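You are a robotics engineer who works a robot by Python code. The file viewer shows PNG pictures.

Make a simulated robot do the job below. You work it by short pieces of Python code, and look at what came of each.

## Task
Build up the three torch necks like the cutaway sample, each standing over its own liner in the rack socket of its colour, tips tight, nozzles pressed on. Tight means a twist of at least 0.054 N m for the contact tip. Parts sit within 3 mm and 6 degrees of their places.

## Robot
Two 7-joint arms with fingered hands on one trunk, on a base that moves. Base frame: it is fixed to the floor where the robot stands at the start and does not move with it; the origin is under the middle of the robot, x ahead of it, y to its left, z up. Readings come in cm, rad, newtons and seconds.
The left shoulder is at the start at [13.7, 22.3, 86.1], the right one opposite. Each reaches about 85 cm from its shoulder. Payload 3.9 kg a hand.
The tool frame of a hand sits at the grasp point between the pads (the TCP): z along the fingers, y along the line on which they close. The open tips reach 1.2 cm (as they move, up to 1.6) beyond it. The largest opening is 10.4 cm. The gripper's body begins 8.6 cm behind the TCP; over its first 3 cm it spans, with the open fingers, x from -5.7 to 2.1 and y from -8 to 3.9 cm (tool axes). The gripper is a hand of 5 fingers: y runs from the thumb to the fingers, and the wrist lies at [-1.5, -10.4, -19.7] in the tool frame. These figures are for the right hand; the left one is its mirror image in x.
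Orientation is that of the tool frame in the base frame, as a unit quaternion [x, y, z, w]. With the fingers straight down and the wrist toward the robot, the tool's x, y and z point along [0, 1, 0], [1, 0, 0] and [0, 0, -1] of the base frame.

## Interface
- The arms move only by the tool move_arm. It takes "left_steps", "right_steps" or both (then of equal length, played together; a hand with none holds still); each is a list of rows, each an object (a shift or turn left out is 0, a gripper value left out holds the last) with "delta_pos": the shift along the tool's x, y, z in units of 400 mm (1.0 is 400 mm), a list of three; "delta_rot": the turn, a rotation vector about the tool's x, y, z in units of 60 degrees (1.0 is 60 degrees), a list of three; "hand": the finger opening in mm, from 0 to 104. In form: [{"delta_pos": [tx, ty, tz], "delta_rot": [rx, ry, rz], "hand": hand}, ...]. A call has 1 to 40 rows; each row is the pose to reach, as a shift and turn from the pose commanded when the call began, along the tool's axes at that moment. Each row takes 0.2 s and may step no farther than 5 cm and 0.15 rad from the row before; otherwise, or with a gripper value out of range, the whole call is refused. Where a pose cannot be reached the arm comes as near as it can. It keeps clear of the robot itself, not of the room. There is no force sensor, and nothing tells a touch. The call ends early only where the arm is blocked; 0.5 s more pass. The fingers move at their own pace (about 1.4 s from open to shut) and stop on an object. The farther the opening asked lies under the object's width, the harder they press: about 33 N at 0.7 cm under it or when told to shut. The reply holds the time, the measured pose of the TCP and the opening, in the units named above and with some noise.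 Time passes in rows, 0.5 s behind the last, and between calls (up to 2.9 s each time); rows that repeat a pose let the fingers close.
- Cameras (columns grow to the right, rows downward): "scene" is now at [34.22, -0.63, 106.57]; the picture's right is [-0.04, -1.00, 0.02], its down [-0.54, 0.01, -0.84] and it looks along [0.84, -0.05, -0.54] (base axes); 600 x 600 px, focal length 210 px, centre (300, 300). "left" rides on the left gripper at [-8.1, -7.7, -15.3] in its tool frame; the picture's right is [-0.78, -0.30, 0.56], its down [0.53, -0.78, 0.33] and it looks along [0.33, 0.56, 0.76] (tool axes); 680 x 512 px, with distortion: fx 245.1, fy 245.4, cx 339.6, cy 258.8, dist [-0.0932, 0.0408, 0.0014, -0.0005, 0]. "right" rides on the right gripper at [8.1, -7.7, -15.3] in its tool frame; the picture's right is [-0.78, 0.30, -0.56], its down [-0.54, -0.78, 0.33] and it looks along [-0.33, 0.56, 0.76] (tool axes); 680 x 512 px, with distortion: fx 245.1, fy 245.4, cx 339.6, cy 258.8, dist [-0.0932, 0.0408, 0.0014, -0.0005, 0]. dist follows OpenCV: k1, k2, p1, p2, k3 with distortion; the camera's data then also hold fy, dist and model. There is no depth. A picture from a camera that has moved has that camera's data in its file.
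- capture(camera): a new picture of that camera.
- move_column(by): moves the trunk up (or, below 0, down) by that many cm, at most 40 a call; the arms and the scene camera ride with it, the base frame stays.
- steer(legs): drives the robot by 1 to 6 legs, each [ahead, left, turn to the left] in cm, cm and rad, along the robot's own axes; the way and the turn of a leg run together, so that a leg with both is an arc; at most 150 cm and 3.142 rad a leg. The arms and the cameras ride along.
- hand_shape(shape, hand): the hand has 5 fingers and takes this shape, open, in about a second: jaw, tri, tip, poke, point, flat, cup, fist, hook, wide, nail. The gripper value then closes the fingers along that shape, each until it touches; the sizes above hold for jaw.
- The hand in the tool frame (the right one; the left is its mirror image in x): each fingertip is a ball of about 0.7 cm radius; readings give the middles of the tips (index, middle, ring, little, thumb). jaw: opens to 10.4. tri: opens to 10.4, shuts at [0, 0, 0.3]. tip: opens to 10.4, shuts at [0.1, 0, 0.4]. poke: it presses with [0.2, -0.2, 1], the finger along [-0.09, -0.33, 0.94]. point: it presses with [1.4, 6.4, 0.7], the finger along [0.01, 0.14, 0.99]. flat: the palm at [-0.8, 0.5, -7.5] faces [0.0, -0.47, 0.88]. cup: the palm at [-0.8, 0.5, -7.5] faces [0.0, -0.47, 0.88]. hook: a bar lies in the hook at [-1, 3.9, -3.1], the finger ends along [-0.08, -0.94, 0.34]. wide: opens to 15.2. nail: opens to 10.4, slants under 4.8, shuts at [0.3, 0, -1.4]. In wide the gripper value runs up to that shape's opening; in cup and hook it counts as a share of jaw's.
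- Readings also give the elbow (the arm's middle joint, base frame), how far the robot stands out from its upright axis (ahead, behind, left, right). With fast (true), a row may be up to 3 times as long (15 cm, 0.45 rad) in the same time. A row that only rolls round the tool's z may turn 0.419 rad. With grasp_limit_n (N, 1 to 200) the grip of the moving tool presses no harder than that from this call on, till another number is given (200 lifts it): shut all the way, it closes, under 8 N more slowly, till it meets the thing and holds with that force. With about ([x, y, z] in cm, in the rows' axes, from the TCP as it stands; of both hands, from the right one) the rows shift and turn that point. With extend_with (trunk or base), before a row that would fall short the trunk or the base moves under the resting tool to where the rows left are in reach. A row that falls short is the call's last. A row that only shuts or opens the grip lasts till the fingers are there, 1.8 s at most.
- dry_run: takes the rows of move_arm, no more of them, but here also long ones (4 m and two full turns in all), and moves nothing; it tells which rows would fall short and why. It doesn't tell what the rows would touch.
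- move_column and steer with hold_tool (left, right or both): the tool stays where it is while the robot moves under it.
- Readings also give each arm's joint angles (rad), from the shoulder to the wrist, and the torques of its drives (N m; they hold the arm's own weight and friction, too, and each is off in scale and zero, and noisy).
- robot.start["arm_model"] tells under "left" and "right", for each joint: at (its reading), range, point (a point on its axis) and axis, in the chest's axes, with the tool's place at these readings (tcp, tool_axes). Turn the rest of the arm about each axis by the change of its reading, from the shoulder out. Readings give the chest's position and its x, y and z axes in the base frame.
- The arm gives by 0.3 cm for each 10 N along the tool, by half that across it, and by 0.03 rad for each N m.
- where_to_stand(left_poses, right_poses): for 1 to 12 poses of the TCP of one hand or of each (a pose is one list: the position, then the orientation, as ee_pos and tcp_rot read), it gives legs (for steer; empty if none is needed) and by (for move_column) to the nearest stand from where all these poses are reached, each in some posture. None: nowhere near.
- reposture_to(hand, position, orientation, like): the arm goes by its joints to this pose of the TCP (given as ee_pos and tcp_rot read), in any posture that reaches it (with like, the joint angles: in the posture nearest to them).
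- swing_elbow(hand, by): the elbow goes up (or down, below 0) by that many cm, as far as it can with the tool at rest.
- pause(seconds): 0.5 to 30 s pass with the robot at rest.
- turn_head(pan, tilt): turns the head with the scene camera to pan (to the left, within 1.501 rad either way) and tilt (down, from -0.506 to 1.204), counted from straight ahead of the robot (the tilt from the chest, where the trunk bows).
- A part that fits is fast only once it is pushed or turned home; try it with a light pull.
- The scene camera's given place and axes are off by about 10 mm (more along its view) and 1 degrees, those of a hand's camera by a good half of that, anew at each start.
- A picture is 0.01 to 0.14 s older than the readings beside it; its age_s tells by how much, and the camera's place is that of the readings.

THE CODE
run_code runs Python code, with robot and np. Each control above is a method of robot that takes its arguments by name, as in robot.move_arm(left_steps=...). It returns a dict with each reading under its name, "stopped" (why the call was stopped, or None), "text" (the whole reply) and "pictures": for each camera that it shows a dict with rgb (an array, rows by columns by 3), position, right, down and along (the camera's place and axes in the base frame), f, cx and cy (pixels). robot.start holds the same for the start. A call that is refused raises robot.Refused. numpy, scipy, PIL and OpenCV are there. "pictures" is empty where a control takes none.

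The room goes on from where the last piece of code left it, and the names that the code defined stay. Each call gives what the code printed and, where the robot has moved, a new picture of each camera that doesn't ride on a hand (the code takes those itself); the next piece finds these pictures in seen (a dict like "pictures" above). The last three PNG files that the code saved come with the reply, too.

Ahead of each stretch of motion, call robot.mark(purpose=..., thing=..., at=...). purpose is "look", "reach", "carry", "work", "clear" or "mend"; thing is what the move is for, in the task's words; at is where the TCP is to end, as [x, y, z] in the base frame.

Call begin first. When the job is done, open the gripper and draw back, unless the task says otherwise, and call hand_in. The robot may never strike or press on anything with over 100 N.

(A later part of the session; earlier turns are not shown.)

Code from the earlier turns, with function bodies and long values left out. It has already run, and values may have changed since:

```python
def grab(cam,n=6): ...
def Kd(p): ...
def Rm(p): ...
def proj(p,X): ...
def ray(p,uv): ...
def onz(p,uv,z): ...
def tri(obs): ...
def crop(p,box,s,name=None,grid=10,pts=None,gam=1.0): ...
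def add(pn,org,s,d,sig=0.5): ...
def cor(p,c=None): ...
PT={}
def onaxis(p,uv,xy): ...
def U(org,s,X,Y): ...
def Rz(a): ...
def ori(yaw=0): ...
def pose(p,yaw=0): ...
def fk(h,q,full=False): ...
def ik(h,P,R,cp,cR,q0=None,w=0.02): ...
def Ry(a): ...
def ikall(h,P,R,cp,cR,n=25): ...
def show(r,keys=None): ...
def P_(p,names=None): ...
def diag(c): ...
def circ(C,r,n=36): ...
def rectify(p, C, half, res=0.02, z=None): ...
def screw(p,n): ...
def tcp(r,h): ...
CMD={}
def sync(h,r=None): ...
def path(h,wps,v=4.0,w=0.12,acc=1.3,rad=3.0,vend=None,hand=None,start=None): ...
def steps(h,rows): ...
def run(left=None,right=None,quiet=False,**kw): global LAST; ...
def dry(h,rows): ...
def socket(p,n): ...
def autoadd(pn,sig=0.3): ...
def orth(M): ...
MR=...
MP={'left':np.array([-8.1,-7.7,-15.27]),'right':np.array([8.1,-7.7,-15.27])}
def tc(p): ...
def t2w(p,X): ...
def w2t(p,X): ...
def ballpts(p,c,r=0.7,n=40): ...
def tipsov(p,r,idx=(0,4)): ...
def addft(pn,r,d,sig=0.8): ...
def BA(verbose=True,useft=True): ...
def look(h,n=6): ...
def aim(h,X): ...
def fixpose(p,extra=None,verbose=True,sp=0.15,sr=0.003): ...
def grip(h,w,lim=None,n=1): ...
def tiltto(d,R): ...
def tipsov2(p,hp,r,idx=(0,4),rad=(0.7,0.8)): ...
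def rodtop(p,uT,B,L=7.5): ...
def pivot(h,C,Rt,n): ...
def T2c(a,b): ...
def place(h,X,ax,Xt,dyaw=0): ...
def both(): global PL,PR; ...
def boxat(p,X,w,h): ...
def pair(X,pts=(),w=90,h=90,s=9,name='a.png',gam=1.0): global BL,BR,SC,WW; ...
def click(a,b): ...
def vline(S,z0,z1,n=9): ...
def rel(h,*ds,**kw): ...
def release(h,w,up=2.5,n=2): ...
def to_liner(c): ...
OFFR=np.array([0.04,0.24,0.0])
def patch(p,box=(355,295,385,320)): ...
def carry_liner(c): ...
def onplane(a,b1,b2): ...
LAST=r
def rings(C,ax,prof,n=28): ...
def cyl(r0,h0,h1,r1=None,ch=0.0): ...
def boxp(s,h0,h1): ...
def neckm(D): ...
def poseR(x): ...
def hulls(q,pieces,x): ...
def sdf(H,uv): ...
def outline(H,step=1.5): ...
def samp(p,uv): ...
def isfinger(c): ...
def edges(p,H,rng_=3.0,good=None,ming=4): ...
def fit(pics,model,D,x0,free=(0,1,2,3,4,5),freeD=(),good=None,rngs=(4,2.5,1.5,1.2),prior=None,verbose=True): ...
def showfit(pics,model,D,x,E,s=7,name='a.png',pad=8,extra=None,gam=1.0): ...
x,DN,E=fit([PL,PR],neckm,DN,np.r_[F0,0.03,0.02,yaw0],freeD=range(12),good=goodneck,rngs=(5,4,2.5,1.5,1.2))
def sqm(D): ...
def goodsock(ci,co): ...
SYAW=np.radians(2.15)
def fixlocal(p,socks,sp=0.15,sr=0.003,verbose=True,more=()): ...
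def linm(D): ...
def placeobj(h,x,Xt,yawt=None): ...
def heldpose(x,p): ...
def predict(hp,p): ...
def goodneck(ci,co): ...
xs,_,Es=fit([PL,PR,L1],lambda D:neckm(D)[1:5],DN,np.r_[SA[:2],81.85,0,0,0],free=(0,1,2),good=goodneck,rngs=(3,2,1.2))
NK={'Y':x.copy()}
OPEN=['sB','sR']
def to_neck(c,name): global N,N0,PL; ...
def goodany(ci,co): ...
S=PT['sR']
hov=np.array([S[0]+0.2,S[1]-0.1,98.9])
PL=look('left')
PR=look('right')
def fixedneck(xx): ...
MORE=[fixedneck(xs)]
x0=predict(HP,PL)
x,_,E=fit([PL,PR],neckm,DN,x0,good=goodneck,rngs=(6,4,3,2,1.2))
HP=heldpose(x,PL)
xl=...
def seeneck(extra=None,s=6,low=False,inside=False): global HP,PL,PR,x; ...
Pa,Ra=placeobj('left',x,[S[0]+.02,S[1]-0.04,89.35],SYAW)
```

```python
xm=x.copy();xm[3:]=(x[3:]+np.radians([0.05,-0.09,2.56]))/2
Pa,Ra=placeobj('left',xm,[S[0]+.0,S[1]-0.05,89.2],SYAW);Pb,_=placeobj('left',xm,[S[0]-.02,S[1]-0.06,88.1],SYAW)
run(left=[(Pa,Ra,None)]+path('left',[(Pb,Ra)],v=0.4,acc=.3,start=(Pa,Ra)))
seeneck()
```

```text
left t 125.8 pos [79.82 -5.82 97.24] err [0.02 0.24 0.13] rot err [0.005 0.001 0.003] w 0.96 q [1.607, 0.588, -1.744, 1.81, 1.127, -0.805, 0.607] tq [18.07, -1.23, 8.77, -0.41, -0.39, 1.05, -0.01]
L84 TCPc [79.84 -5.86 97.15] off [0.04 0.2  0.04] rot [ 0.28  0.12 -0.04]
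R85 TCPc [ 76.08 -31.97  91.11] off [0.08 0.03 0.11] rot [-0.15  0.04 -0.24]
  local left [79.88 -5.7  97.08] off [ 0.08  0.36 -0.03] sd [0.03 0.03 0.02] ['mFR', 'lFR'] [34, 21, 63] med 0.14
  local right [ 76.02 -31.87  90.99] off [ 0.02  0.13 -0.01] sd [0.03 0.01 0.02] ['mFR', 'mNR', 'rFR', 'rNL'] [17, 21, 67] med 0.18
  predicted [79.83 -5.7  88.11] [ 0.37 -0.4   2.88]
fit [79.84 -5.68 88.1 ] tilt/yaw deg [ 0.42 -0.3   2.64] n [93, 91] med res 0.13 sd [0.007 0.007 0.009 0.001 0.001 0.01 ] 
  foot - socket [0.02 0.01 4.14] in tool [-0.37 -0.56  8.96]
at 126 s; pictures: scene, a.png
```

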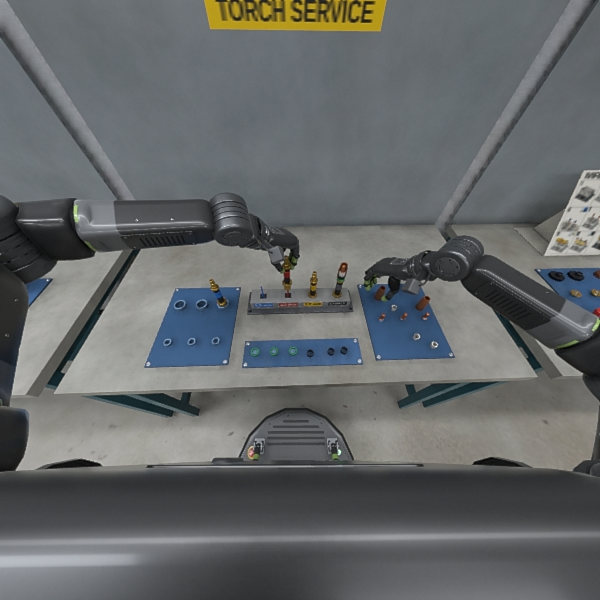

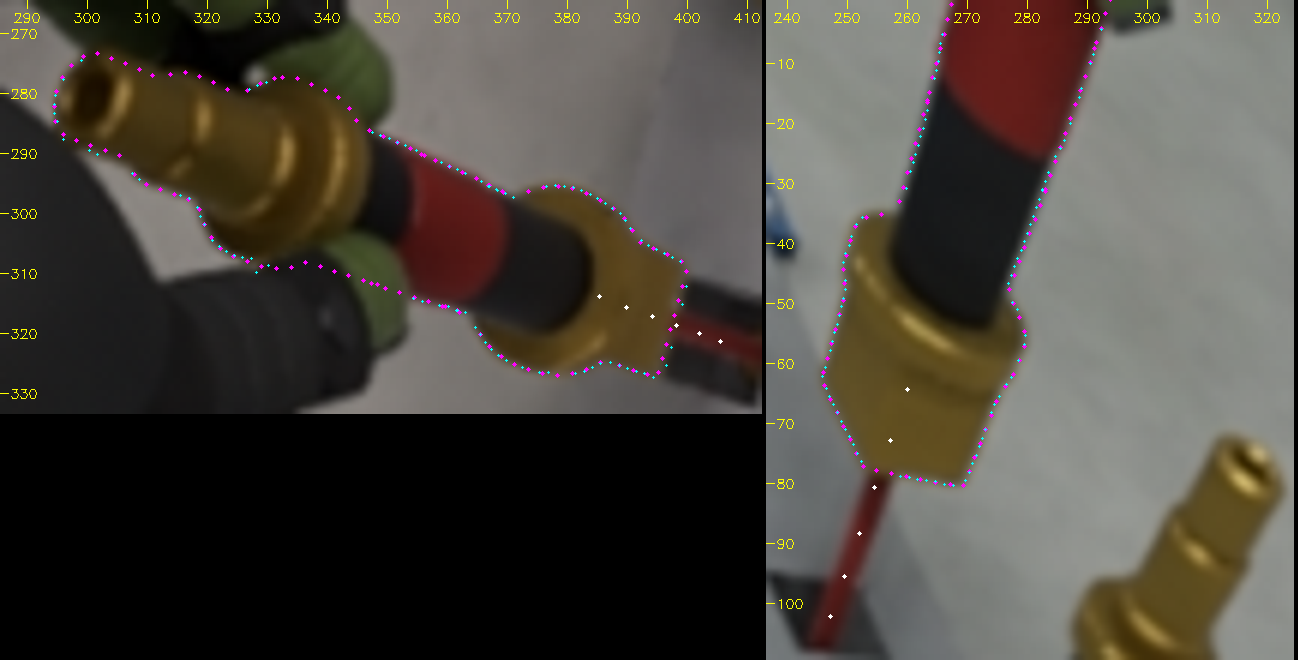

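```python
Pb,Rb=placeobj('left',x,[S[0],S[1],84.3],SYAW)
run(left=path('left',[(Pb,Rb)],v=0.8,acc=.4))
seeneck(low=True)
```

```text
left t 127.5 pos [79.91 -5.77 93.34] err [0.09 0.24 0.03] rot err [-0.     0.001  0.   ] w 1.04 q [1.524, 0.585, -1.759, 1.778, 1.052, -0.744, 0.611] tq [18.49, -0.23, 8.94, 0.15, -0.32, 1.07, -0.01]
L86 TCPc [79.78 -5.96 93.38] off [-0.05  0.04  0.07] rot [0.01 0.08 0.05]
R87 TCPc [ 76.08 -31.97  91.11] off [0.08 0.03 0.11] rot [-0.15  0.03 -0.23]
  local left [79.89 -5.76 93.26] off [ 0.07  0.24 -0.05] sd [0.02 0.03 0.02] ['mFR', 'lFR'] [37, 3, 62] med 0.15
  local right [ 76.03 -31.85  91.  ] off [ 0.03  0.15 -0.  ] sd [0.03 0.01 0.02] ['mFR', 'mNR', 'rFR', 'rNL'] [21, 5, 78] med 0.22
  predicted [79.79 -5.86 84.28] [-0.29  0.05  2.13]
fit [79.84 -5.84 84.32] tilt/yaw deg [-0.29 -0.02  2.13] n [76, 80] med res 0.13 sd [0.008 0.008 0.011 0.001 0.001] 
  foot - socket [ 0.03 -0.14  0.36] in tool [-0.32 -0.54  8.92]
at 128 s; pictures: scene, a.png
```

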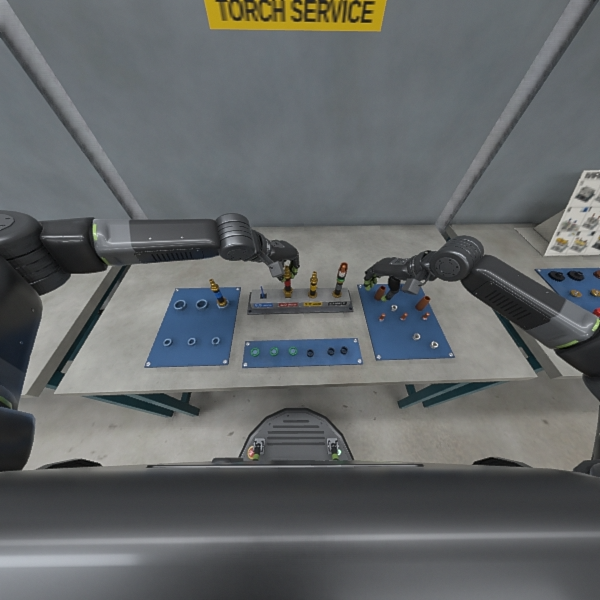

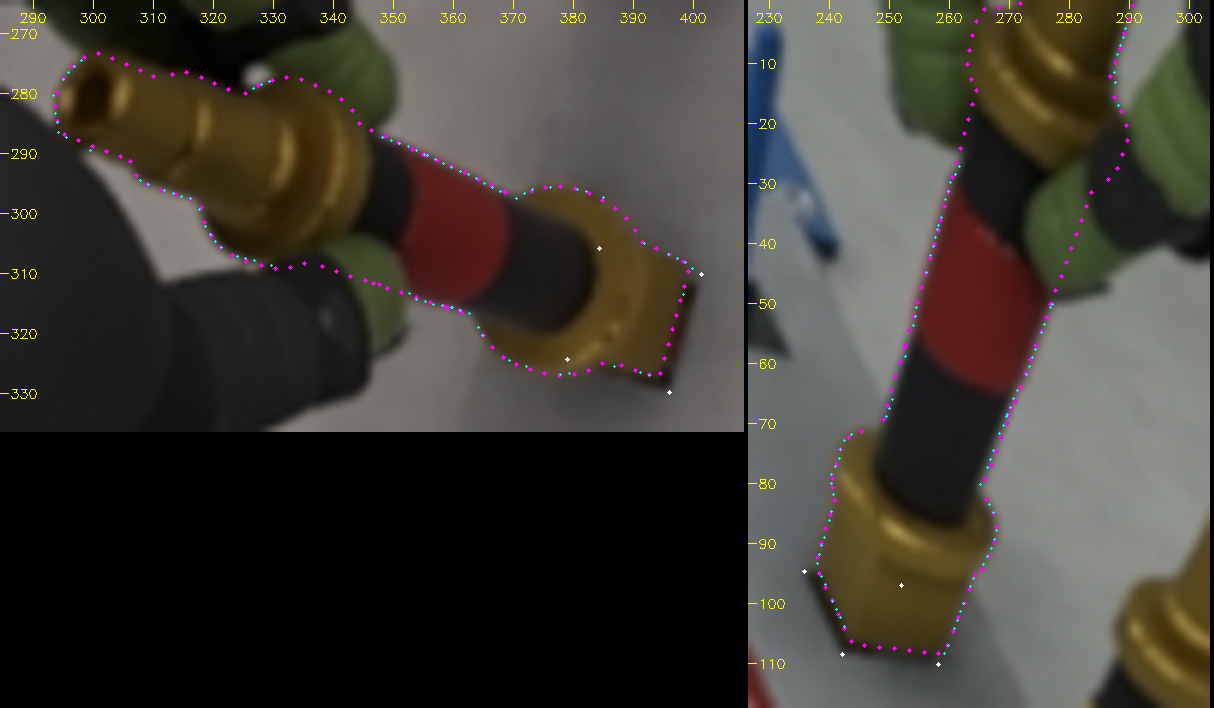

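```python
run(left=rel('left',(-0.02,0.13,-0.17),v=0.3,acc=.3))
seeneck(low=True)
```

```text
left t 128.3 pos [79.87 -5.54 93.22] err [0.07 0.34 0.08] rot err [ 0.    -0.     0.002] w 0.98 q [1.52, 0.59, -1.759, 1.778, 1.051, -0.74, 0.607] tq [18.18, -0.33, 8.63, 0.17, -0.29, 1.08, -0.07]
L88 TCPc [79.85 -5.59 93.17] off [0.05 0.29 0.03] rot [-0.07  0.03  0.07]
R89 TCPc [ 76.09 -31.97  91.11] off [0.09 0.03 0.11] rot [-0.15  0.04 -0.24]
  local left [79.91 -5.51 93.08] off [ 0.1   0.37 -0.06] sd [0.02 0.03 0.02] ['mFR', 'lFR'] [39, 2, 67] med 0.14
  local right [ 76.03 -31.86  91.  ] off [ 0.03  0.14 -0.  ] sd [0.03 0.01 0.02] ['mFR', 'mNR', 'rFR', 'rNL'] [24, 8, 79] med 0.19
  predicted [79.87 -5.58 84.13] [-0.3  -0.08  2.15]
fit [79.71 -5.67 84.01] tilt/yaw deg [-0.95  1.35  2.15] n [68, 61] med res 0.23 sd [0.011 0.012 0.012 0.002 0.002] 
  foot - socket [-0.1   0.03  0.05] in tool [-0.49 -0.59  9.04]
at 128 s; pictures: scene, a.png
```

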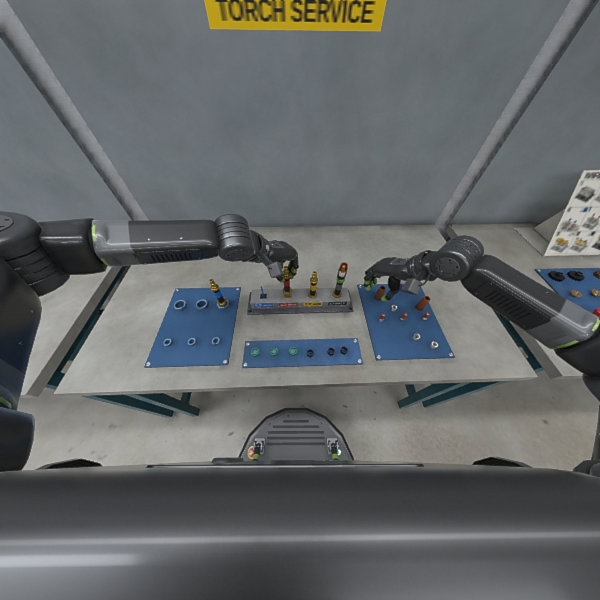

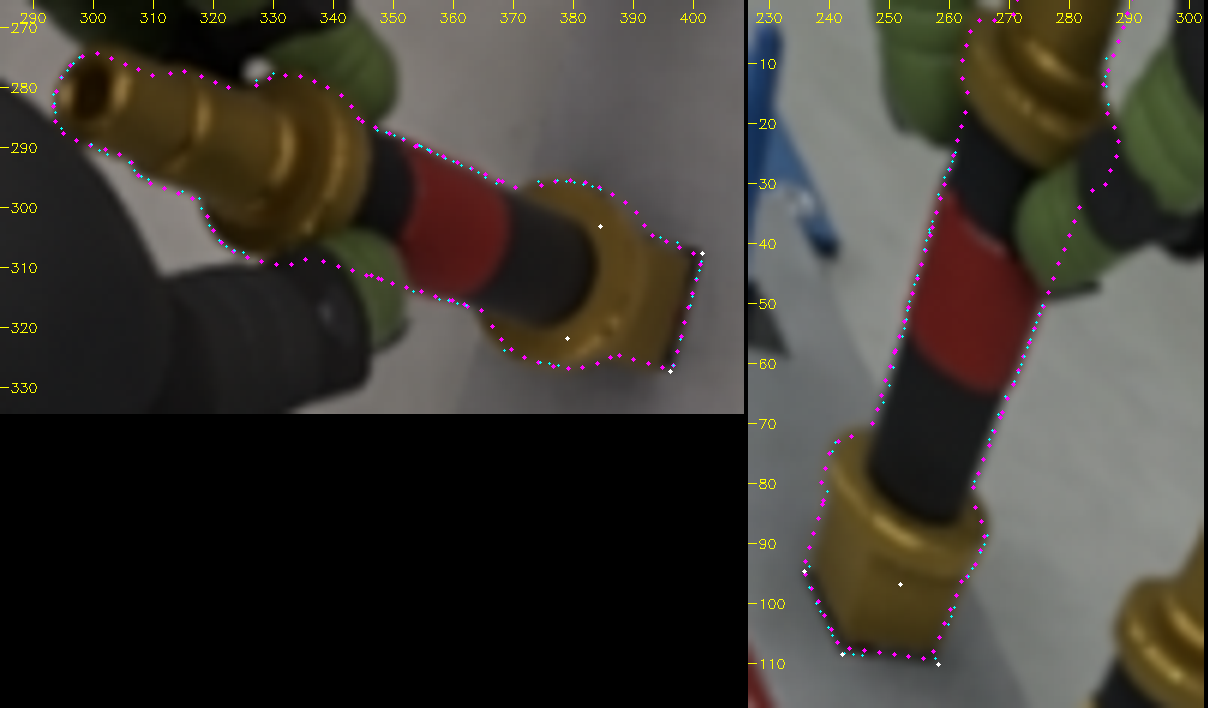

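```python
x0=np.r_[79.87,-5.58,84.13,np.radians([-0.3,-0.08,2.15])]
def upper(D): return neckm(D)[1:]
def goodneck2(ci,co):
    if isfinger(ci) or isfinger(co):return False
    return co.mean()>60 and abs(co[0]-co[2])<0.45*co.mean()+25 and not (co[0]>co[2]*1.35)
x,_,E=fit([PL,PR],upper,DN,x0,free=(0,1,2,3,4),good=goodneck2,rngs=(1.5,1.2));HP=heldpose(x,PL);print((x[:3]-S).round(2),HP[0])
showfit([PL,PR],neckm,DN,x,E,s=6,extra=boxp(2.06,0,0)@Rz(2.15).T+S)
```

```text
fit [79.85 -5.6  84.13] tilt/yaw deg [-0.39  0.05  2.15] n [76, 71] med res 0.13 sd [0.011 0.009 0.01  0.001 0.002] 
[0.04 0.1  0.17] [-0.338 -0.541  8.926]
at 128 s; pictures: a.png
```

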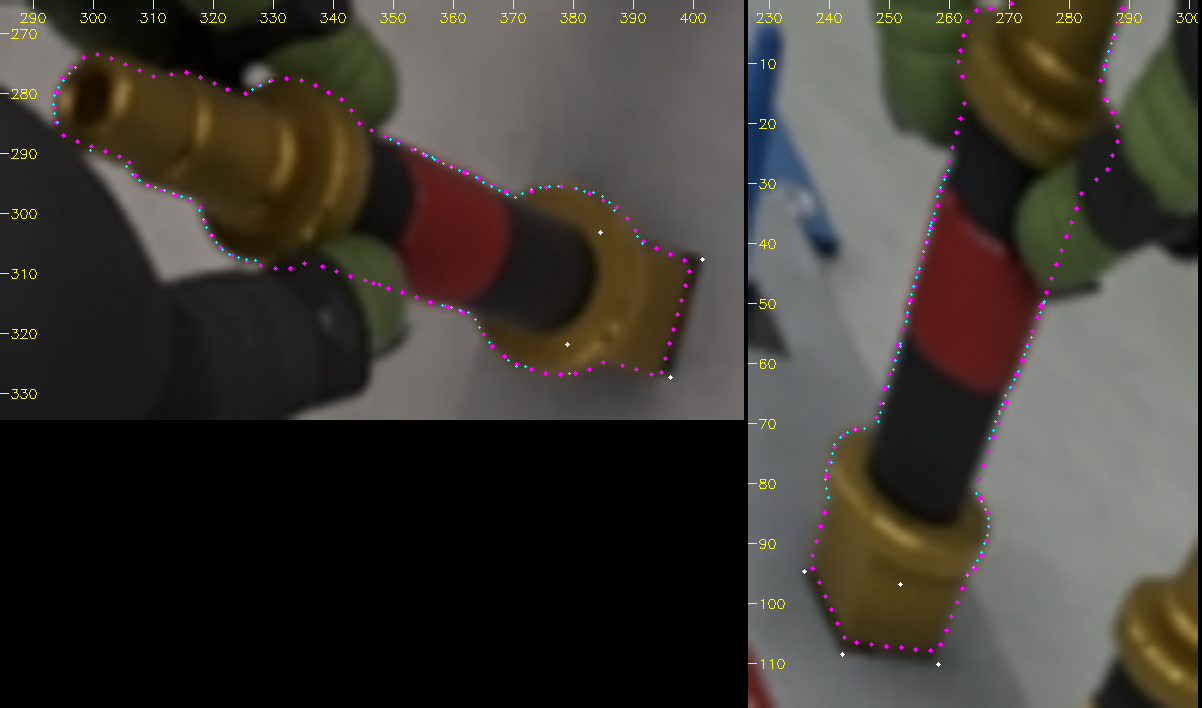

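```python
goodneck=goodneck2;MORE=[fixedneck(xs)]
run(left=rel('left',(-0.04,-0.07,-0.06),(-0.04,-0.07,-0.6),v=0.25,acc=.25))
seeneck(inside=True);print(LAST['left_fingertips'])
```

```text
left t 129.5 pos [79.83 -5.74 92.69] err [0.07 0.21 0.15] rot err [ 0.    -0.     0.002] w 1.15 q [1.508, 0.585, -1.761, 1.775, 1.033, -0.737, 0.614] tq [18.3, -1.35, 8.61, 0.29, -0.32, 1.05, 0.04]
L90 TCPc [79.81 -5.78 92.55] off [0.04 0.17 0.  ] rot [ 0.08  0.05 -0.02]
R91 TCPc [ 76.08 -31.97  91.11] off [0.08 0.03 0.11] rot [-0.15  0.04 -0.23]
  local left [79.83 -5.64 92.5 ] off [ 0.06  0.3  -0.05] sd [0.02 0.02 0.02] ['mFR', 'lFR'] [41, 0, 59] med 0.13
  local right [ 76.03 -31.86  91.  ] off [ 0.03  0.14 -0.  ] sd [0.03 0.01 0.02] ['mFR', 'mNR', 'rFR', 'rNL'] [19, 0, 75] med 0.2
  predicted [79.76 -5.72 83.55] [-0.31  0.1   2.13]
fit [79.78 -5.75 83.58] tilt/yaw deg [-0.34 -0.19  2.13] n [77, 67] med res 0.16 sd [0.013 0.009 0.009 0.001 0.002] 
  foot - socket [-0.03 -0.06 -0.38] in tool [-0.35 -0.5   8.9 ]
[[-1.01, 1.12, 0.41], [0.81, 0.88, 0.38], [2.5, -0.31, -6.58], [3.67, -0.6, -7.01], [-0.13, -1.55, 0.26]]
at 130 s; pictures: scene, a.png
```

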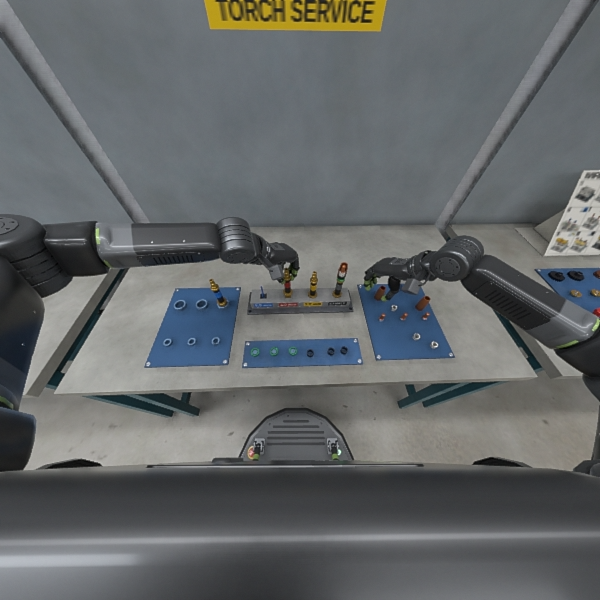

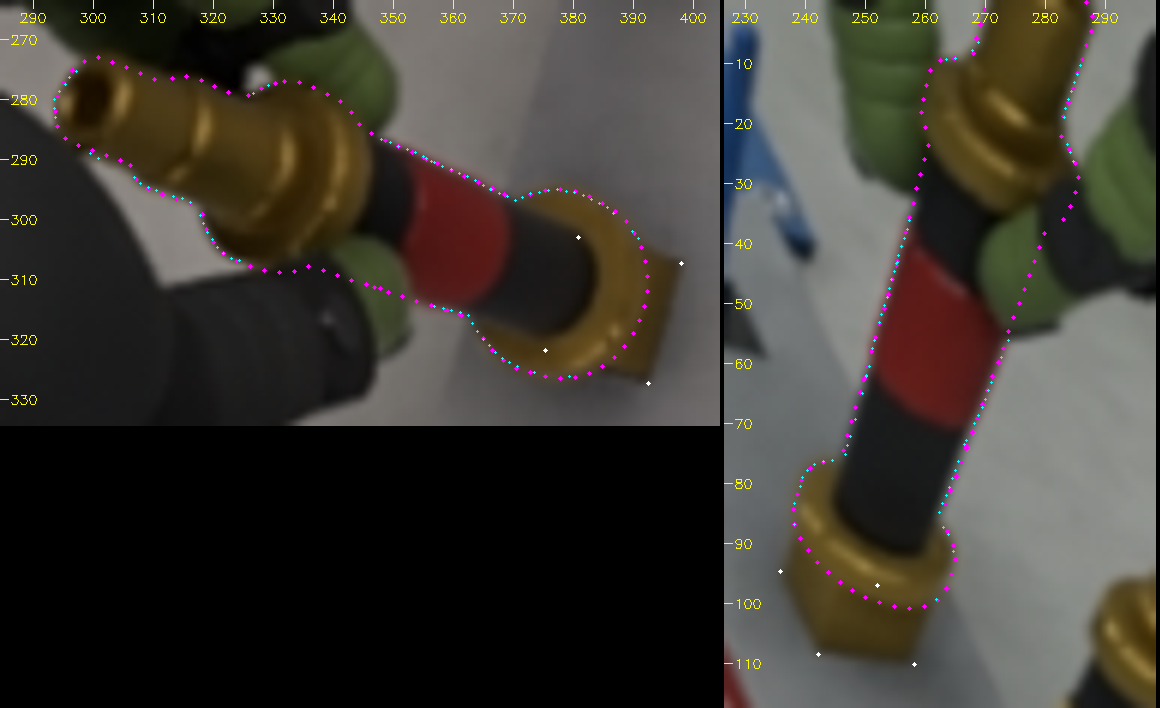

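```python
run(left=rel('left',(0.02,0.02,-1.86),v=0.5,acc=.3))
OPEN=['sB'];seeneck(inside=True);NK['R']=x.copy()
def fakecam(h,P,R):
    M=MR[h]@R.T;p=dict(PR if h=='right' else PL);p.update(position=np.array(P)+R@MP[h],right=M[0],down=M[1],along=M[2]);return cor(p)
for P,yaw in [((76,-32,91),40),((76,-31,100),40),((76,-29,102),45),((75,-26,102),50),((74,-27,100),55)]:
    q=fakecam('right',P,ori(yaw));print(P,yaw,q['position'].round(0),[[proj(q,[*PT[k][:2],z])[0].round(0).tolist() for z in(84,95,99)] for k in('sB','sR','sY')])
```

```text
left t 130.9 pos [79.74 -5.69 90.81] err [-0.04  0.24  0.13] rot err [-0.002 -0.001  0.002] w 1.17 q [1.471, 0.579, -1.766, 1.756, 0.995, -0.714, 0.621] tq [17.17, -0.46, 8.01, 0.54, -0.3, 0.78, 0.0]
L92 TCPc [79.82 -5.83 90.82] off [0.03 0.1  0.13] rot [-0.12  0.01 -0.02]
R93 TCPc [ 76.08 -31.97  91.12] off [0.08 0.03 0.12] rot [-0.15  0.03 -0.23]
  local left [79.84 -5.62 90.78] off [0.06 0.3  0.1 ] sd [0.02 0.02 0.02] ['mFR', 'lFR'] [38, 65] med 0.16
  local right [ 76.03 -31.86  91.  ] off [ 0.03  0.14 -0.  ] sd [0.03 0.01 0.02] ['mFR', 'mNR', 'rFR', 'rNL'] [17, 75] med 0.2
  predicted [79.8  -5.75 81.86] [-0.47 -0.19  2.07]
fit [79.76 -5.75 81.89] tilt/yaw deg [-0.67  0.31  2.07] n [81, 94] med res 0.13 sd [0.01  0.009 0.009 0.001 0.001] 
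  foot - socket [-0.05 -0.06 -2.07] in tool [-0.37 -0.53  8.87]
(76, -32, 91) 40 [ 65. -31. 106.] [[[224.0, 51.0], [241.0, -87.0], [244.0, -214.0]], [[247.0, 102.0], [281.0, -1.0], [299.0, -73.0]], [[273.0, 157.0], [319.0, 73.0], [346.0, 24.0]]]
(76, -31, 100) 40 [ 65. -30. 115.] [[[215.0, 113.0], [230.0, 41.0], [237.0, 1.0]], [[233.0, 157.0], [255.0, 95.0], [267.0, 63.0]], [[253.0, 203.0], [282.0, 152.0], [298.0, 126.0]]]
(76, -29, 102) 45 [ 65. -29. 117.] [[[234.0, 137.0], [253.0, 78.0], [263.0, 48.0]], [[248.0, 178.0], [272.0, 126.0], [285.0, 100.0]], [[263.0, 222.0], [293.0, 181.0], [309.0, 159.0]]]
(75, -26, 102) 50 [ 64. -27. 117.] [[[259.0, 156.0], [284.0, 104.0], [297.0, 79.0]], [[270.0, 196.0], [299.0, 152.0], [314.0, 129.0]], [[282.0, 242.0], [316.0, 206.0], [334.0, 188.0]]]
(74, -27, 100) 55 [ 63. -29. 115.] [[[282.0, 150.0], [313.0, 98.0], [327.0, 73.0]], [[290.0, 189.0], [325.0, 143.0], [342.0, 120.0]], [[299.0, 234.0], [339.0, 196.0], [359.0, 177.0]]]
at 131 s; pictures: scene, a.png
```

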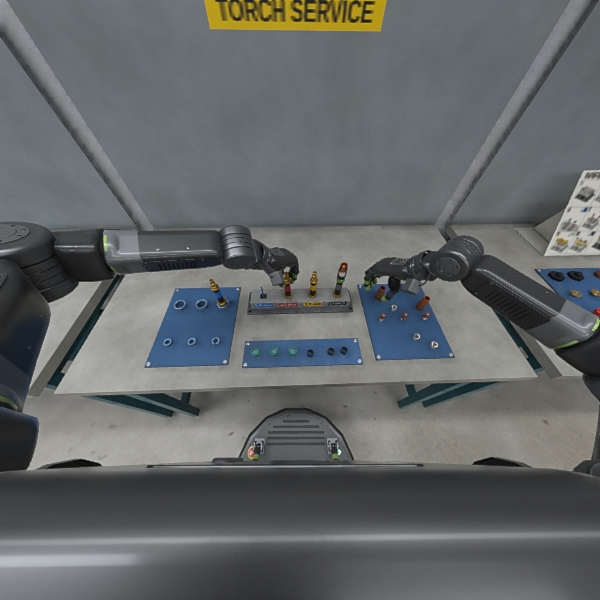

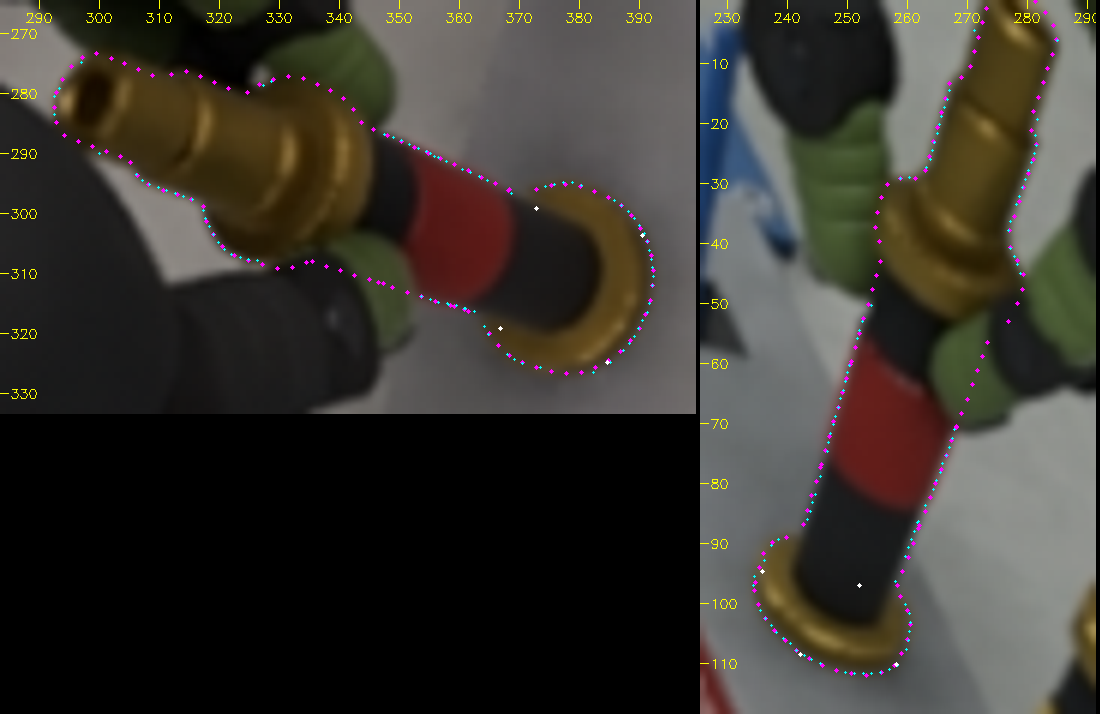

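```python
OFFN=np.array([-0.15,0.3,0.03])
to_neck('B','blue')
```

```text
left t 136.8 pos [78.07 15.71 89.55] err [-0.06  0.31  0.23] rot err [ 0.004  0.002 -0.001] w 3.75 q [1.44, 1.066, -1.768, 1.759, 1.506, -0.625, -0.112] tq [14.83, 0.73, 7.45, 0.55, 0.13, 0.86, -0.04]
[[-0.91, 2.6, 0.36], [0.88, 2.55, 0.37], [2.46, -0.66, -5.44], [3.71, -0.87, -6.19], [0.06, -2.75, 0.31]]
L94 TCPc [78.2  15.73 89.39] off [0.06 0.33 0.07] rot [-0.06  0.16 -0.07]
  fix [-0.14  0.08 -0.02] [ 0.02  0.02 -0.05] sd [0.05 0.08 0.14] ['mFL'] res 0.03
  TCP [78.06 15.81 89.37] off [-0.08  0.41  0.05] rot [-0.04  0.18 -0.12]
fit [78.06 15.75 80.47] tilt/yaw deg [0. 0. 0.] n [66] med res 0.11 sd [0.01  0.004] 
neck in tool [-0.041  0.046  0.398]
at 137 s; pictures: scene, a.png
```

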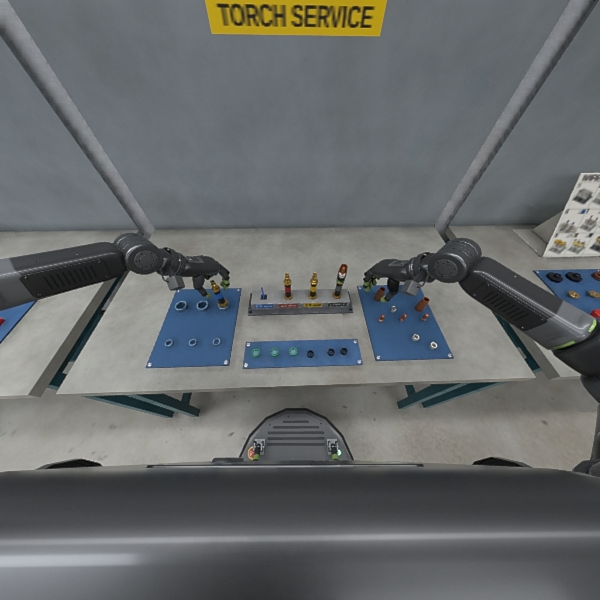

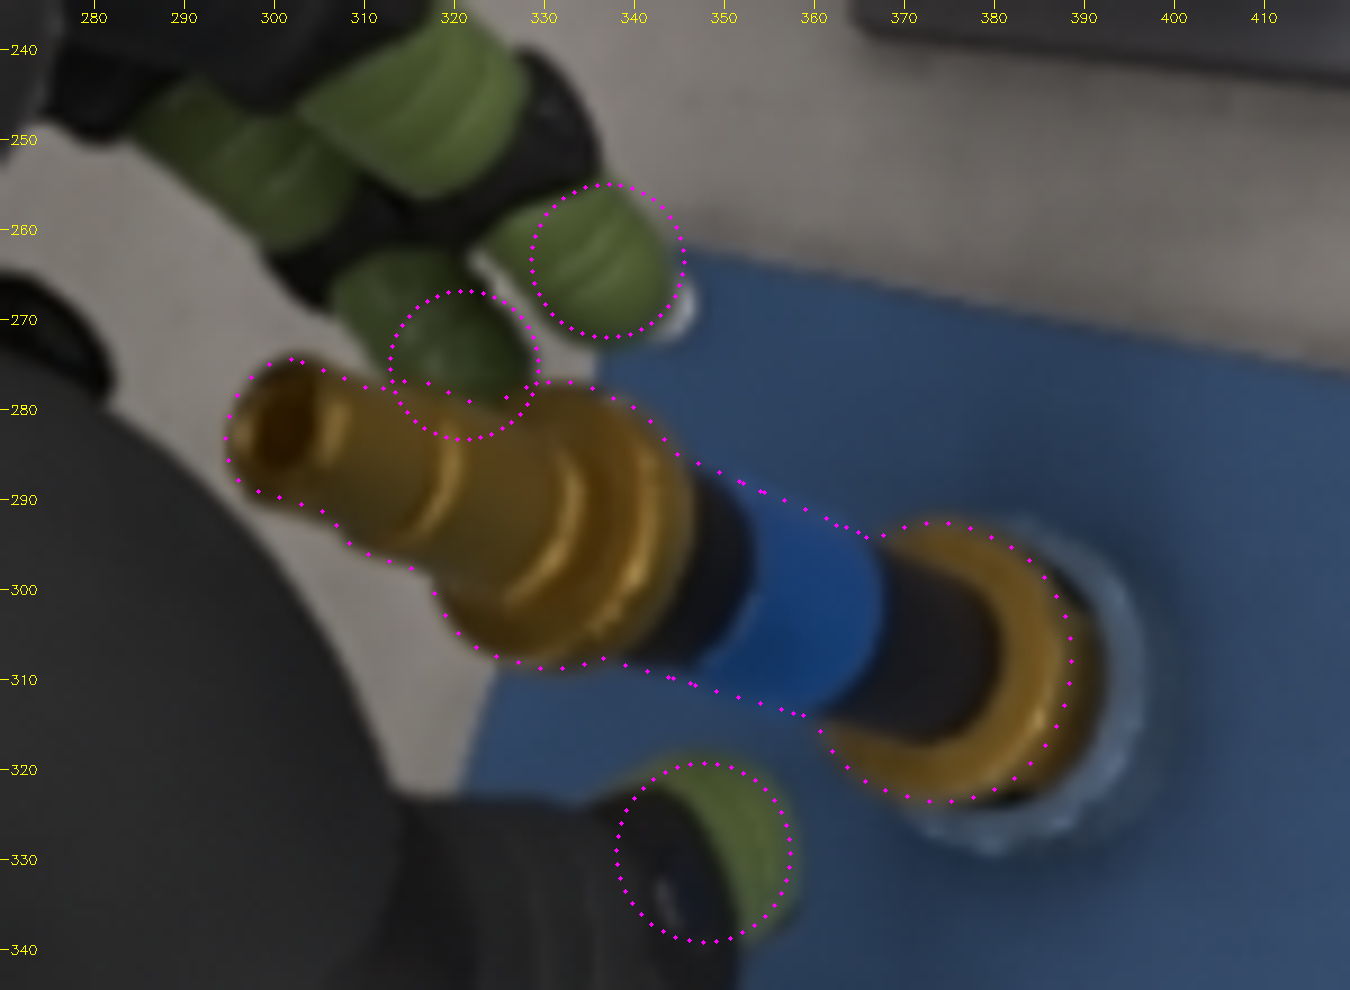

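```python
r=grip('left',0,12)
assert 0.8<r['left_width']<1.5
S=PT['sB'];hov=np.array([S[0]+0.3,S[1]-0.1,98.9]);P=CMD['left'][0]
robot.mark(purpose='carry',thing='blue neck',at=[S[0],S[1],90.7])
rl=path('left',[(P+[0,0,3],None),(P+[0,-1.5,9.5],None),(hov-OFFR+[0,2,1.0],None),(hov-OFFR,None)],v=2.6,acc=.45,rad=2.5)
rr=path('right',[((76,-30.5,99),42)],v=1.0,acc=.4)
run(left=rl,right=rr);print(LAST['left_fingertips'])
PL=look('left');PR=look('right')
fixlocal(PL,OPEN,more=MORE);fixlocal(PR,OPEN,more=MORE)
x0=predict(HP,PL);x0[3:]=[0.02,0.04,0.04]
x,_,E=fit([PL,PR],neckm,DN,x0,good=goodneck,rngs=(7,5,4,3,2,1.2));HP=heldpose(x,PL);print((x[:3]-S).round(2),HP[0])
showfit([PL,PR],neckm,DN,x,E,s=7,extra=vline(S,84,89,6))
xl,Dl,El=fit([PL,PR],linm,[0.22,4.72],np.r_[S[:2],84.2,0,0,0],free=(0,1),good=lambda ci,co:ci[2]>ci[0]*1.6 and co[2]<co[0]*1.3,rngs=(2,1.2));print(xl[:3]-S)
```

```text
left t 138.3 pos [78.24 15.67 89.52] err [0.11 0.27 0.2 ] rot err [ 0.004  0.002 -0.001] w 1.16 q [1.44, 1.066, -1.766, 1.759, 1.506, -0.625, -0.112] tq [13.78, 0.54, 6.87, 0.11, 0.17, 0.55, -0.07]
  tips [-0.95, 1.19, 0.44] [0.74, 0.98, 0.48] [-0.01, -1.76, 0.29]
left t 141.6 pos [79.82  2.16 99.01] err [0.05 0.21 0.11] rot err [ 0.004  0.002 -0.001] w 1.06 q [1.635, 0.775, -1.723, 1.813, 1.377, -0.829, 0.333] tq [17.34, -0.56, 8.84, -0.39, -0.06, 1.11, -0.03]
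right t 141.6 pos [ 76.17 -30.38  98.84] err [ 0.17  0.12 -0.16] rot err [ 0.003  0.003 -0.005] w 3.86 q [0.916, 1.019, -0.819, 1.965, 1.283, -1.192, 0.061] tq [11.79, 5.54, 6.74, 2.86, -0.11, 0.79, -0.09]
[[-0.95, 1.19, 0.44], [0.93, 0.81, 0.34], [2.43, -0.51, -6.54], [3.72, -0.52, -6.86], [-0.06, -1.36, 0.3]]
L95 TCPc [79.81  2.05 98.98] off [0.04 0.1  0.08] rot [ 0.13  0.24 -0.09]
R96 TCPc [ 76.07 -30.3   98.93] off [ 0.07  0.2  -0.07] rot [ 0.23  0.23 -0.18]
  local left [79.86  2.21 98.92] off [0.09 0.26 0.02] sd [0.04 0.03 0.04] ['mFL', 'mFR', 'lFR'] [32, 51] med 0.16
  local right [ 76.09 -30.3   98.92] off [ 0.09  0.2  -0.08] sd [0.04 0.02 0.03] ['mFL', 'mFR', 'mNR', 'lFR', 'rFL', 'rFR', 'rNL'] [15, 53] med 0.14
fit [79.38  2.29 90.03] tilt/yaw deg [1.23 2.59 1.85] n [91, 81] med res 0.13 sd [0.007 0.007 0.01  0.001 0.001 0.01 ] 
[-0.12  0.    6.07] [-0.268 -0.35   8.883]
fit [79.48  2.31 84.2 ] tilt/yaw deg [0. 0. 0.] n [9, 17] med res 0.07 sd [0.013 0.017] 
[-0.022  0.023  0.239]
at 142 s; pictures: scene, a.png
```

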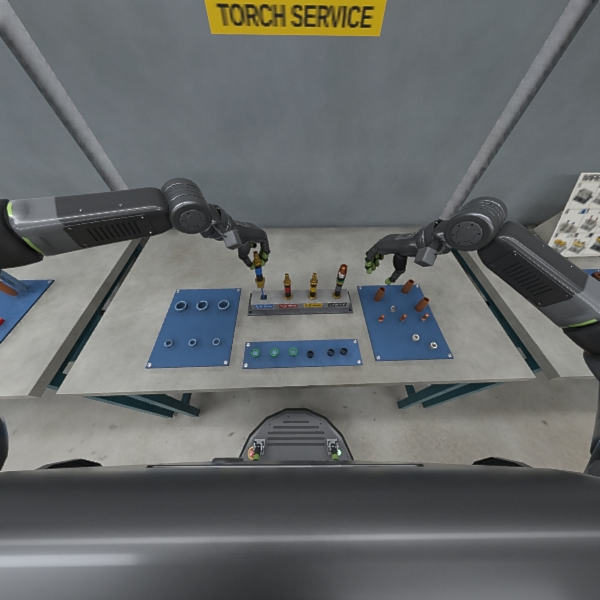

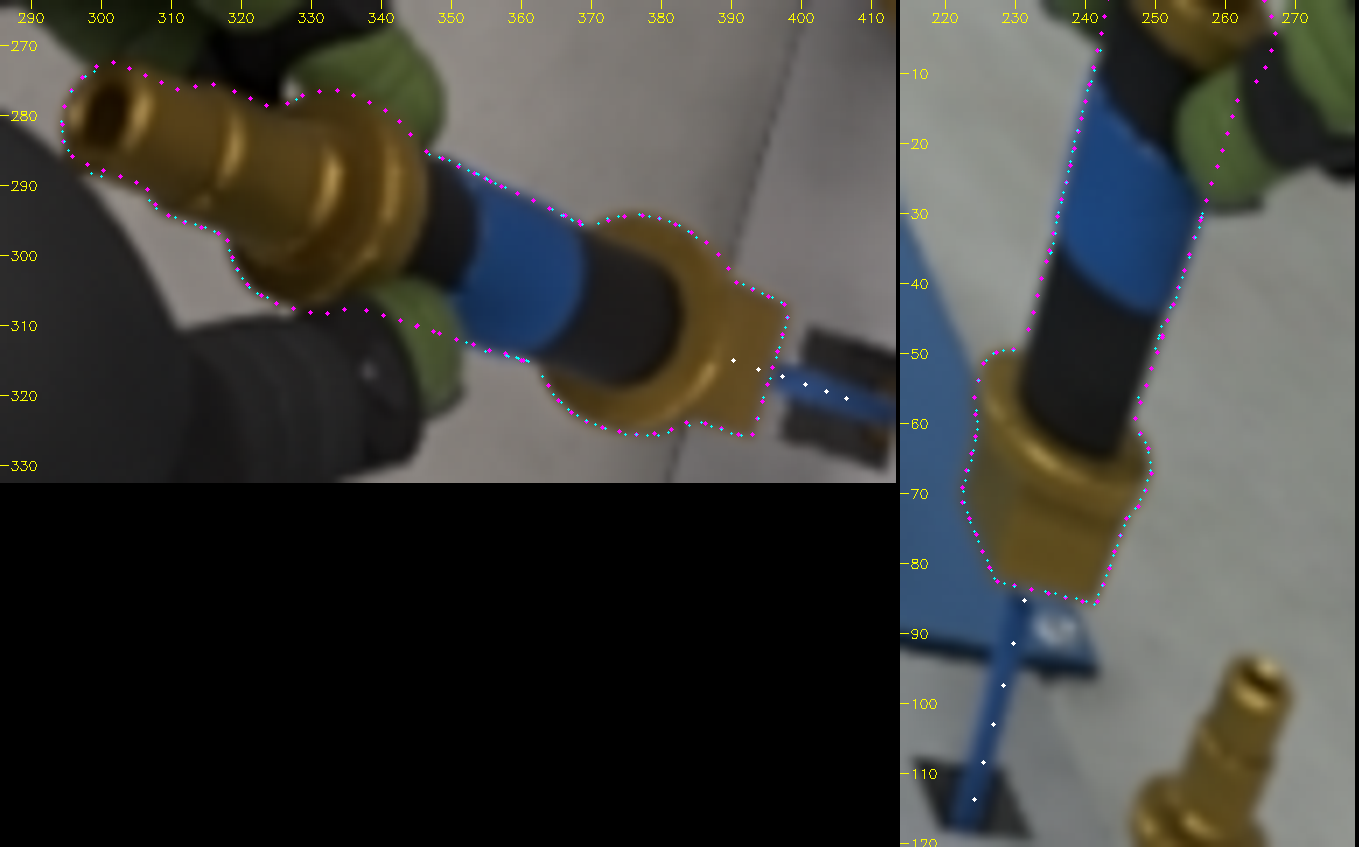

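```python
Pa,Ra=placeobj('left',x,[S[0]-.02,S[1]-0.04,89.3],SYAW)
run(left=path('left',[(Pa,Ra)],v=0.5,w=0.03,acc=.4))
seeneck()
```

```text
left t 142.7 pos [79.5   2.24 98.31] err [0.03 0.15 0.13] rot err [0.003 0.001 0.002] w 1.07 q [1.611, 0.806, -1.726, 1.864, 1.278, -0.785, 0.398] tq [16.77, -0.82, 8.63, -0.48, -0.06, 1.1, -0.07]
L97 TCPc [79.5   2.24 98.35] off [0.04 0.14 0.17] rot [0.22 0.19 0.22]
R98 TCPc [ 76.07 -30.31  98.93] off [ 0.07  0.19 -0.07] rot [ 0.22  0.24 -0.2 ]
  local left [79.5   2.37 98.26] off [0.03 0.28 0.08] sd [0.04 0.03 0.04] ['mFL', 'mFR', 'lFR'] [32, 49] med 0.13
  local right [ 76.1  -30.3   98.92] off [ 0.1   0.2  -0.08] sd [0.04 0.02 0.03] ['mFL', 'mFR', 'mNR', 'rFL', 'rFR', 'rNL'] [15, 56] med 0.14
  predicted [79.43  2.28 89.36] [0.07 0.   2.35]
fit [79.44  2.28 89.35] tilt/yaw deg [0.15 0.06 1.84] n [95, 80] med res 0.13 sd [0.007 0.007 0.01  0.001 0.001 0.01 ] 
  foot - socket [-0.07 -0.    5.39] in tool [-0.25 -0.35  8.89]
at 143 s; pictures: scene, a.png
```

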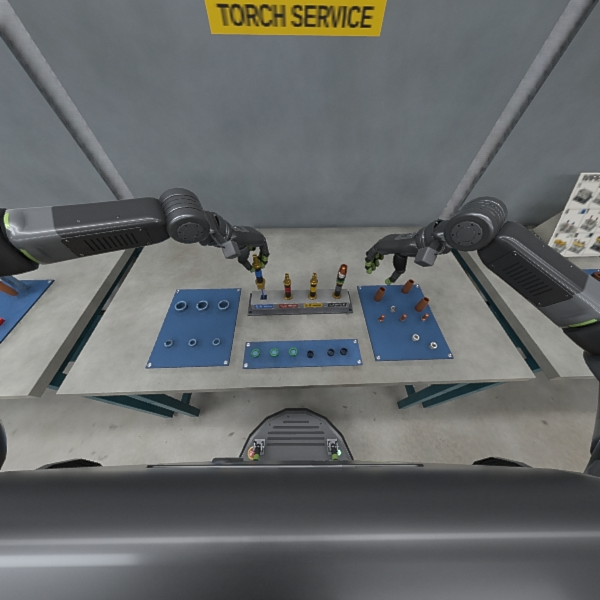

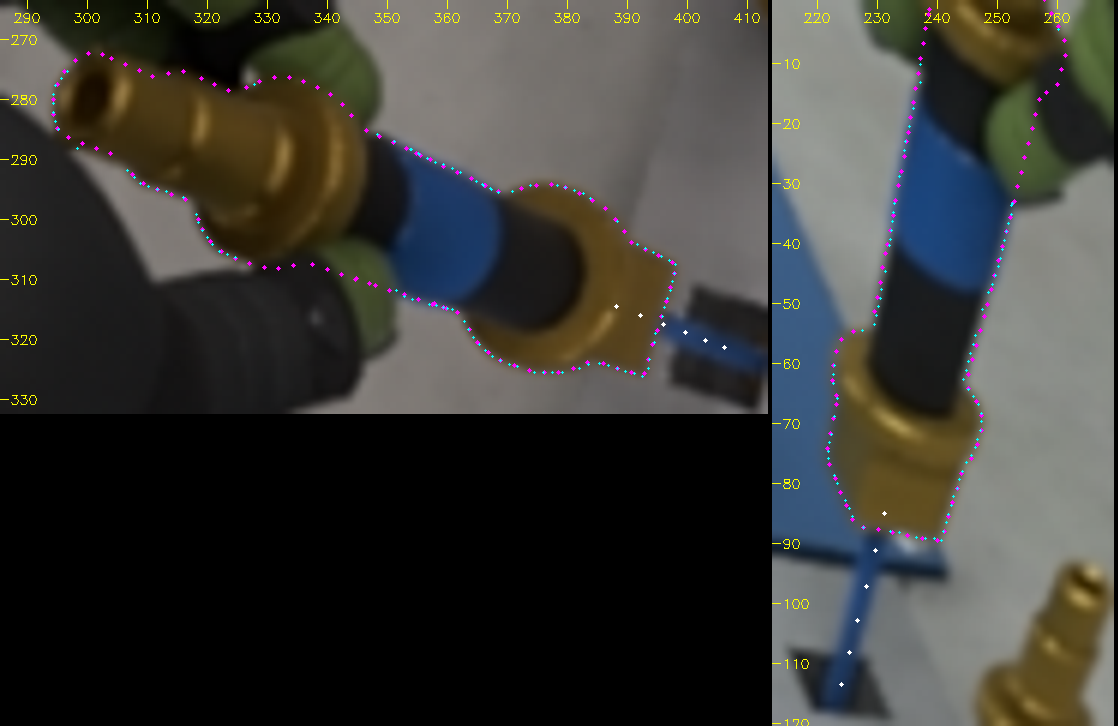

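```python
h0=HP[0].copy()
run(left=rel('left',(0.02,0,-0.2),(0.02,0,-1.25),v=0.4,acc=.3))
seeneck()
if np.abs(HP[0]-h0).max()<0.12:
    Pb,Rb=placeobj('left',x,[S[0],S[1]+0.02,84.25],SYAW)
    run(left=path('left',[(Pb,Rb)],v=0.8,acc=.4,vend=0.15))
    seeneck(inside=True)
```

```text
left t 144.0 pos [79.47  2.2  97.09] err [-0.02  0.11  0.16] rot err [0.003 0.001 0.002] w 1.01 q [1.585, 0.801, -1.733, 1.855, 1.25, -0.766, 0.407] tq [17.17, -1.3, 8.65, -0.27, -0.25, 1.13, 0.04]
L99 TCPc [79.53  2.11 96.94] off [0.04 0.02 0.01] rot [0.1  0.28 0.1 ]
R100 TCPc [ 76.08 -30.29  98.92] off [ 0.08  0.21 -0.08] rot [ 0.23  0.24 -0.19]
  local left [79.53  2.32 96.95] off [0.05 0.22 0.03] sd [0.03 0.03 0.04] ['mFL', 'mFR', 'lFR'] [24, 59] med 0.14
  local right [ 76.1 -30.3  98.9] off [ 0.1  0.2 -0.1] sd [0.04 0.02 0.03] ['mFL', 'mFR', 'mNR', 'rFL', 'rFR', 'rNL'] [16, 53] med 0.13
  predicted [79.47  2.23 88.05] [0.14 0.07 1.82]
fit [79.38  2.19 88.04] tilt/yaw deg [-0.06  0.72  0.08] n [104, 79] med res 0.14 sd [0.009 0.007 0.01  0.001 0.001 0.012] 
  foot - socket [-0.13 -0.09  4.08] in tool [-0.34 -0.39  8.9 ]
left t 146.1 pos [79.56  2.38 93.33] err [0.06 0.18 0.19] rot err [ 0.005  0.005 -0.001] w 1.01 q [1.499, 0.794, -1.745, 1.85, 1.098, -0.726, 0.503] tq [16.75, -0.99, 8.57, 0.21, -0.27, 1.14, -0.02]
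L101 TCPc [79.63  2.27 93.21] off [0.13 0.07 0.07] rot [ 0.2   0.23 -0.03]
R102 TCPc [ 76.08 -30.3   98.93] off [ 0.08  0.2  -0.07] rot [ 0.22  0.24 -0.19]
  local left [79.51  2.45 93.14] off [0.01 0.25 0.01] sd [0.03 0.04 0.04] ['mFL', 'mFR', 'lFR'] [0, 59] med 0.2
  local right [ 76.11 -30.29  98.91] off [ 0.11  0.21 -0.09] sd [0.05 0.02 0.03] ['mFL', 'mFR', 'mNR', 'rFL', 'rFR', 'rNL'] [8, 50] med 0.12
  predicted [79.46  2.35 84.23] [0.08 0.07 1.93]
fit [79.43  2.35 84.23] tilt/yaw deg [0.12 0.24 1.93] n [78, 50] med res 0.17 sd [0.018 0.009 0.012 0.001 0.002] 
  foot - socket [-0.07  0.06  0.27] in tool [-0.36 -0.41  8.89]
at 146 s; pictures: scene, a.png
```

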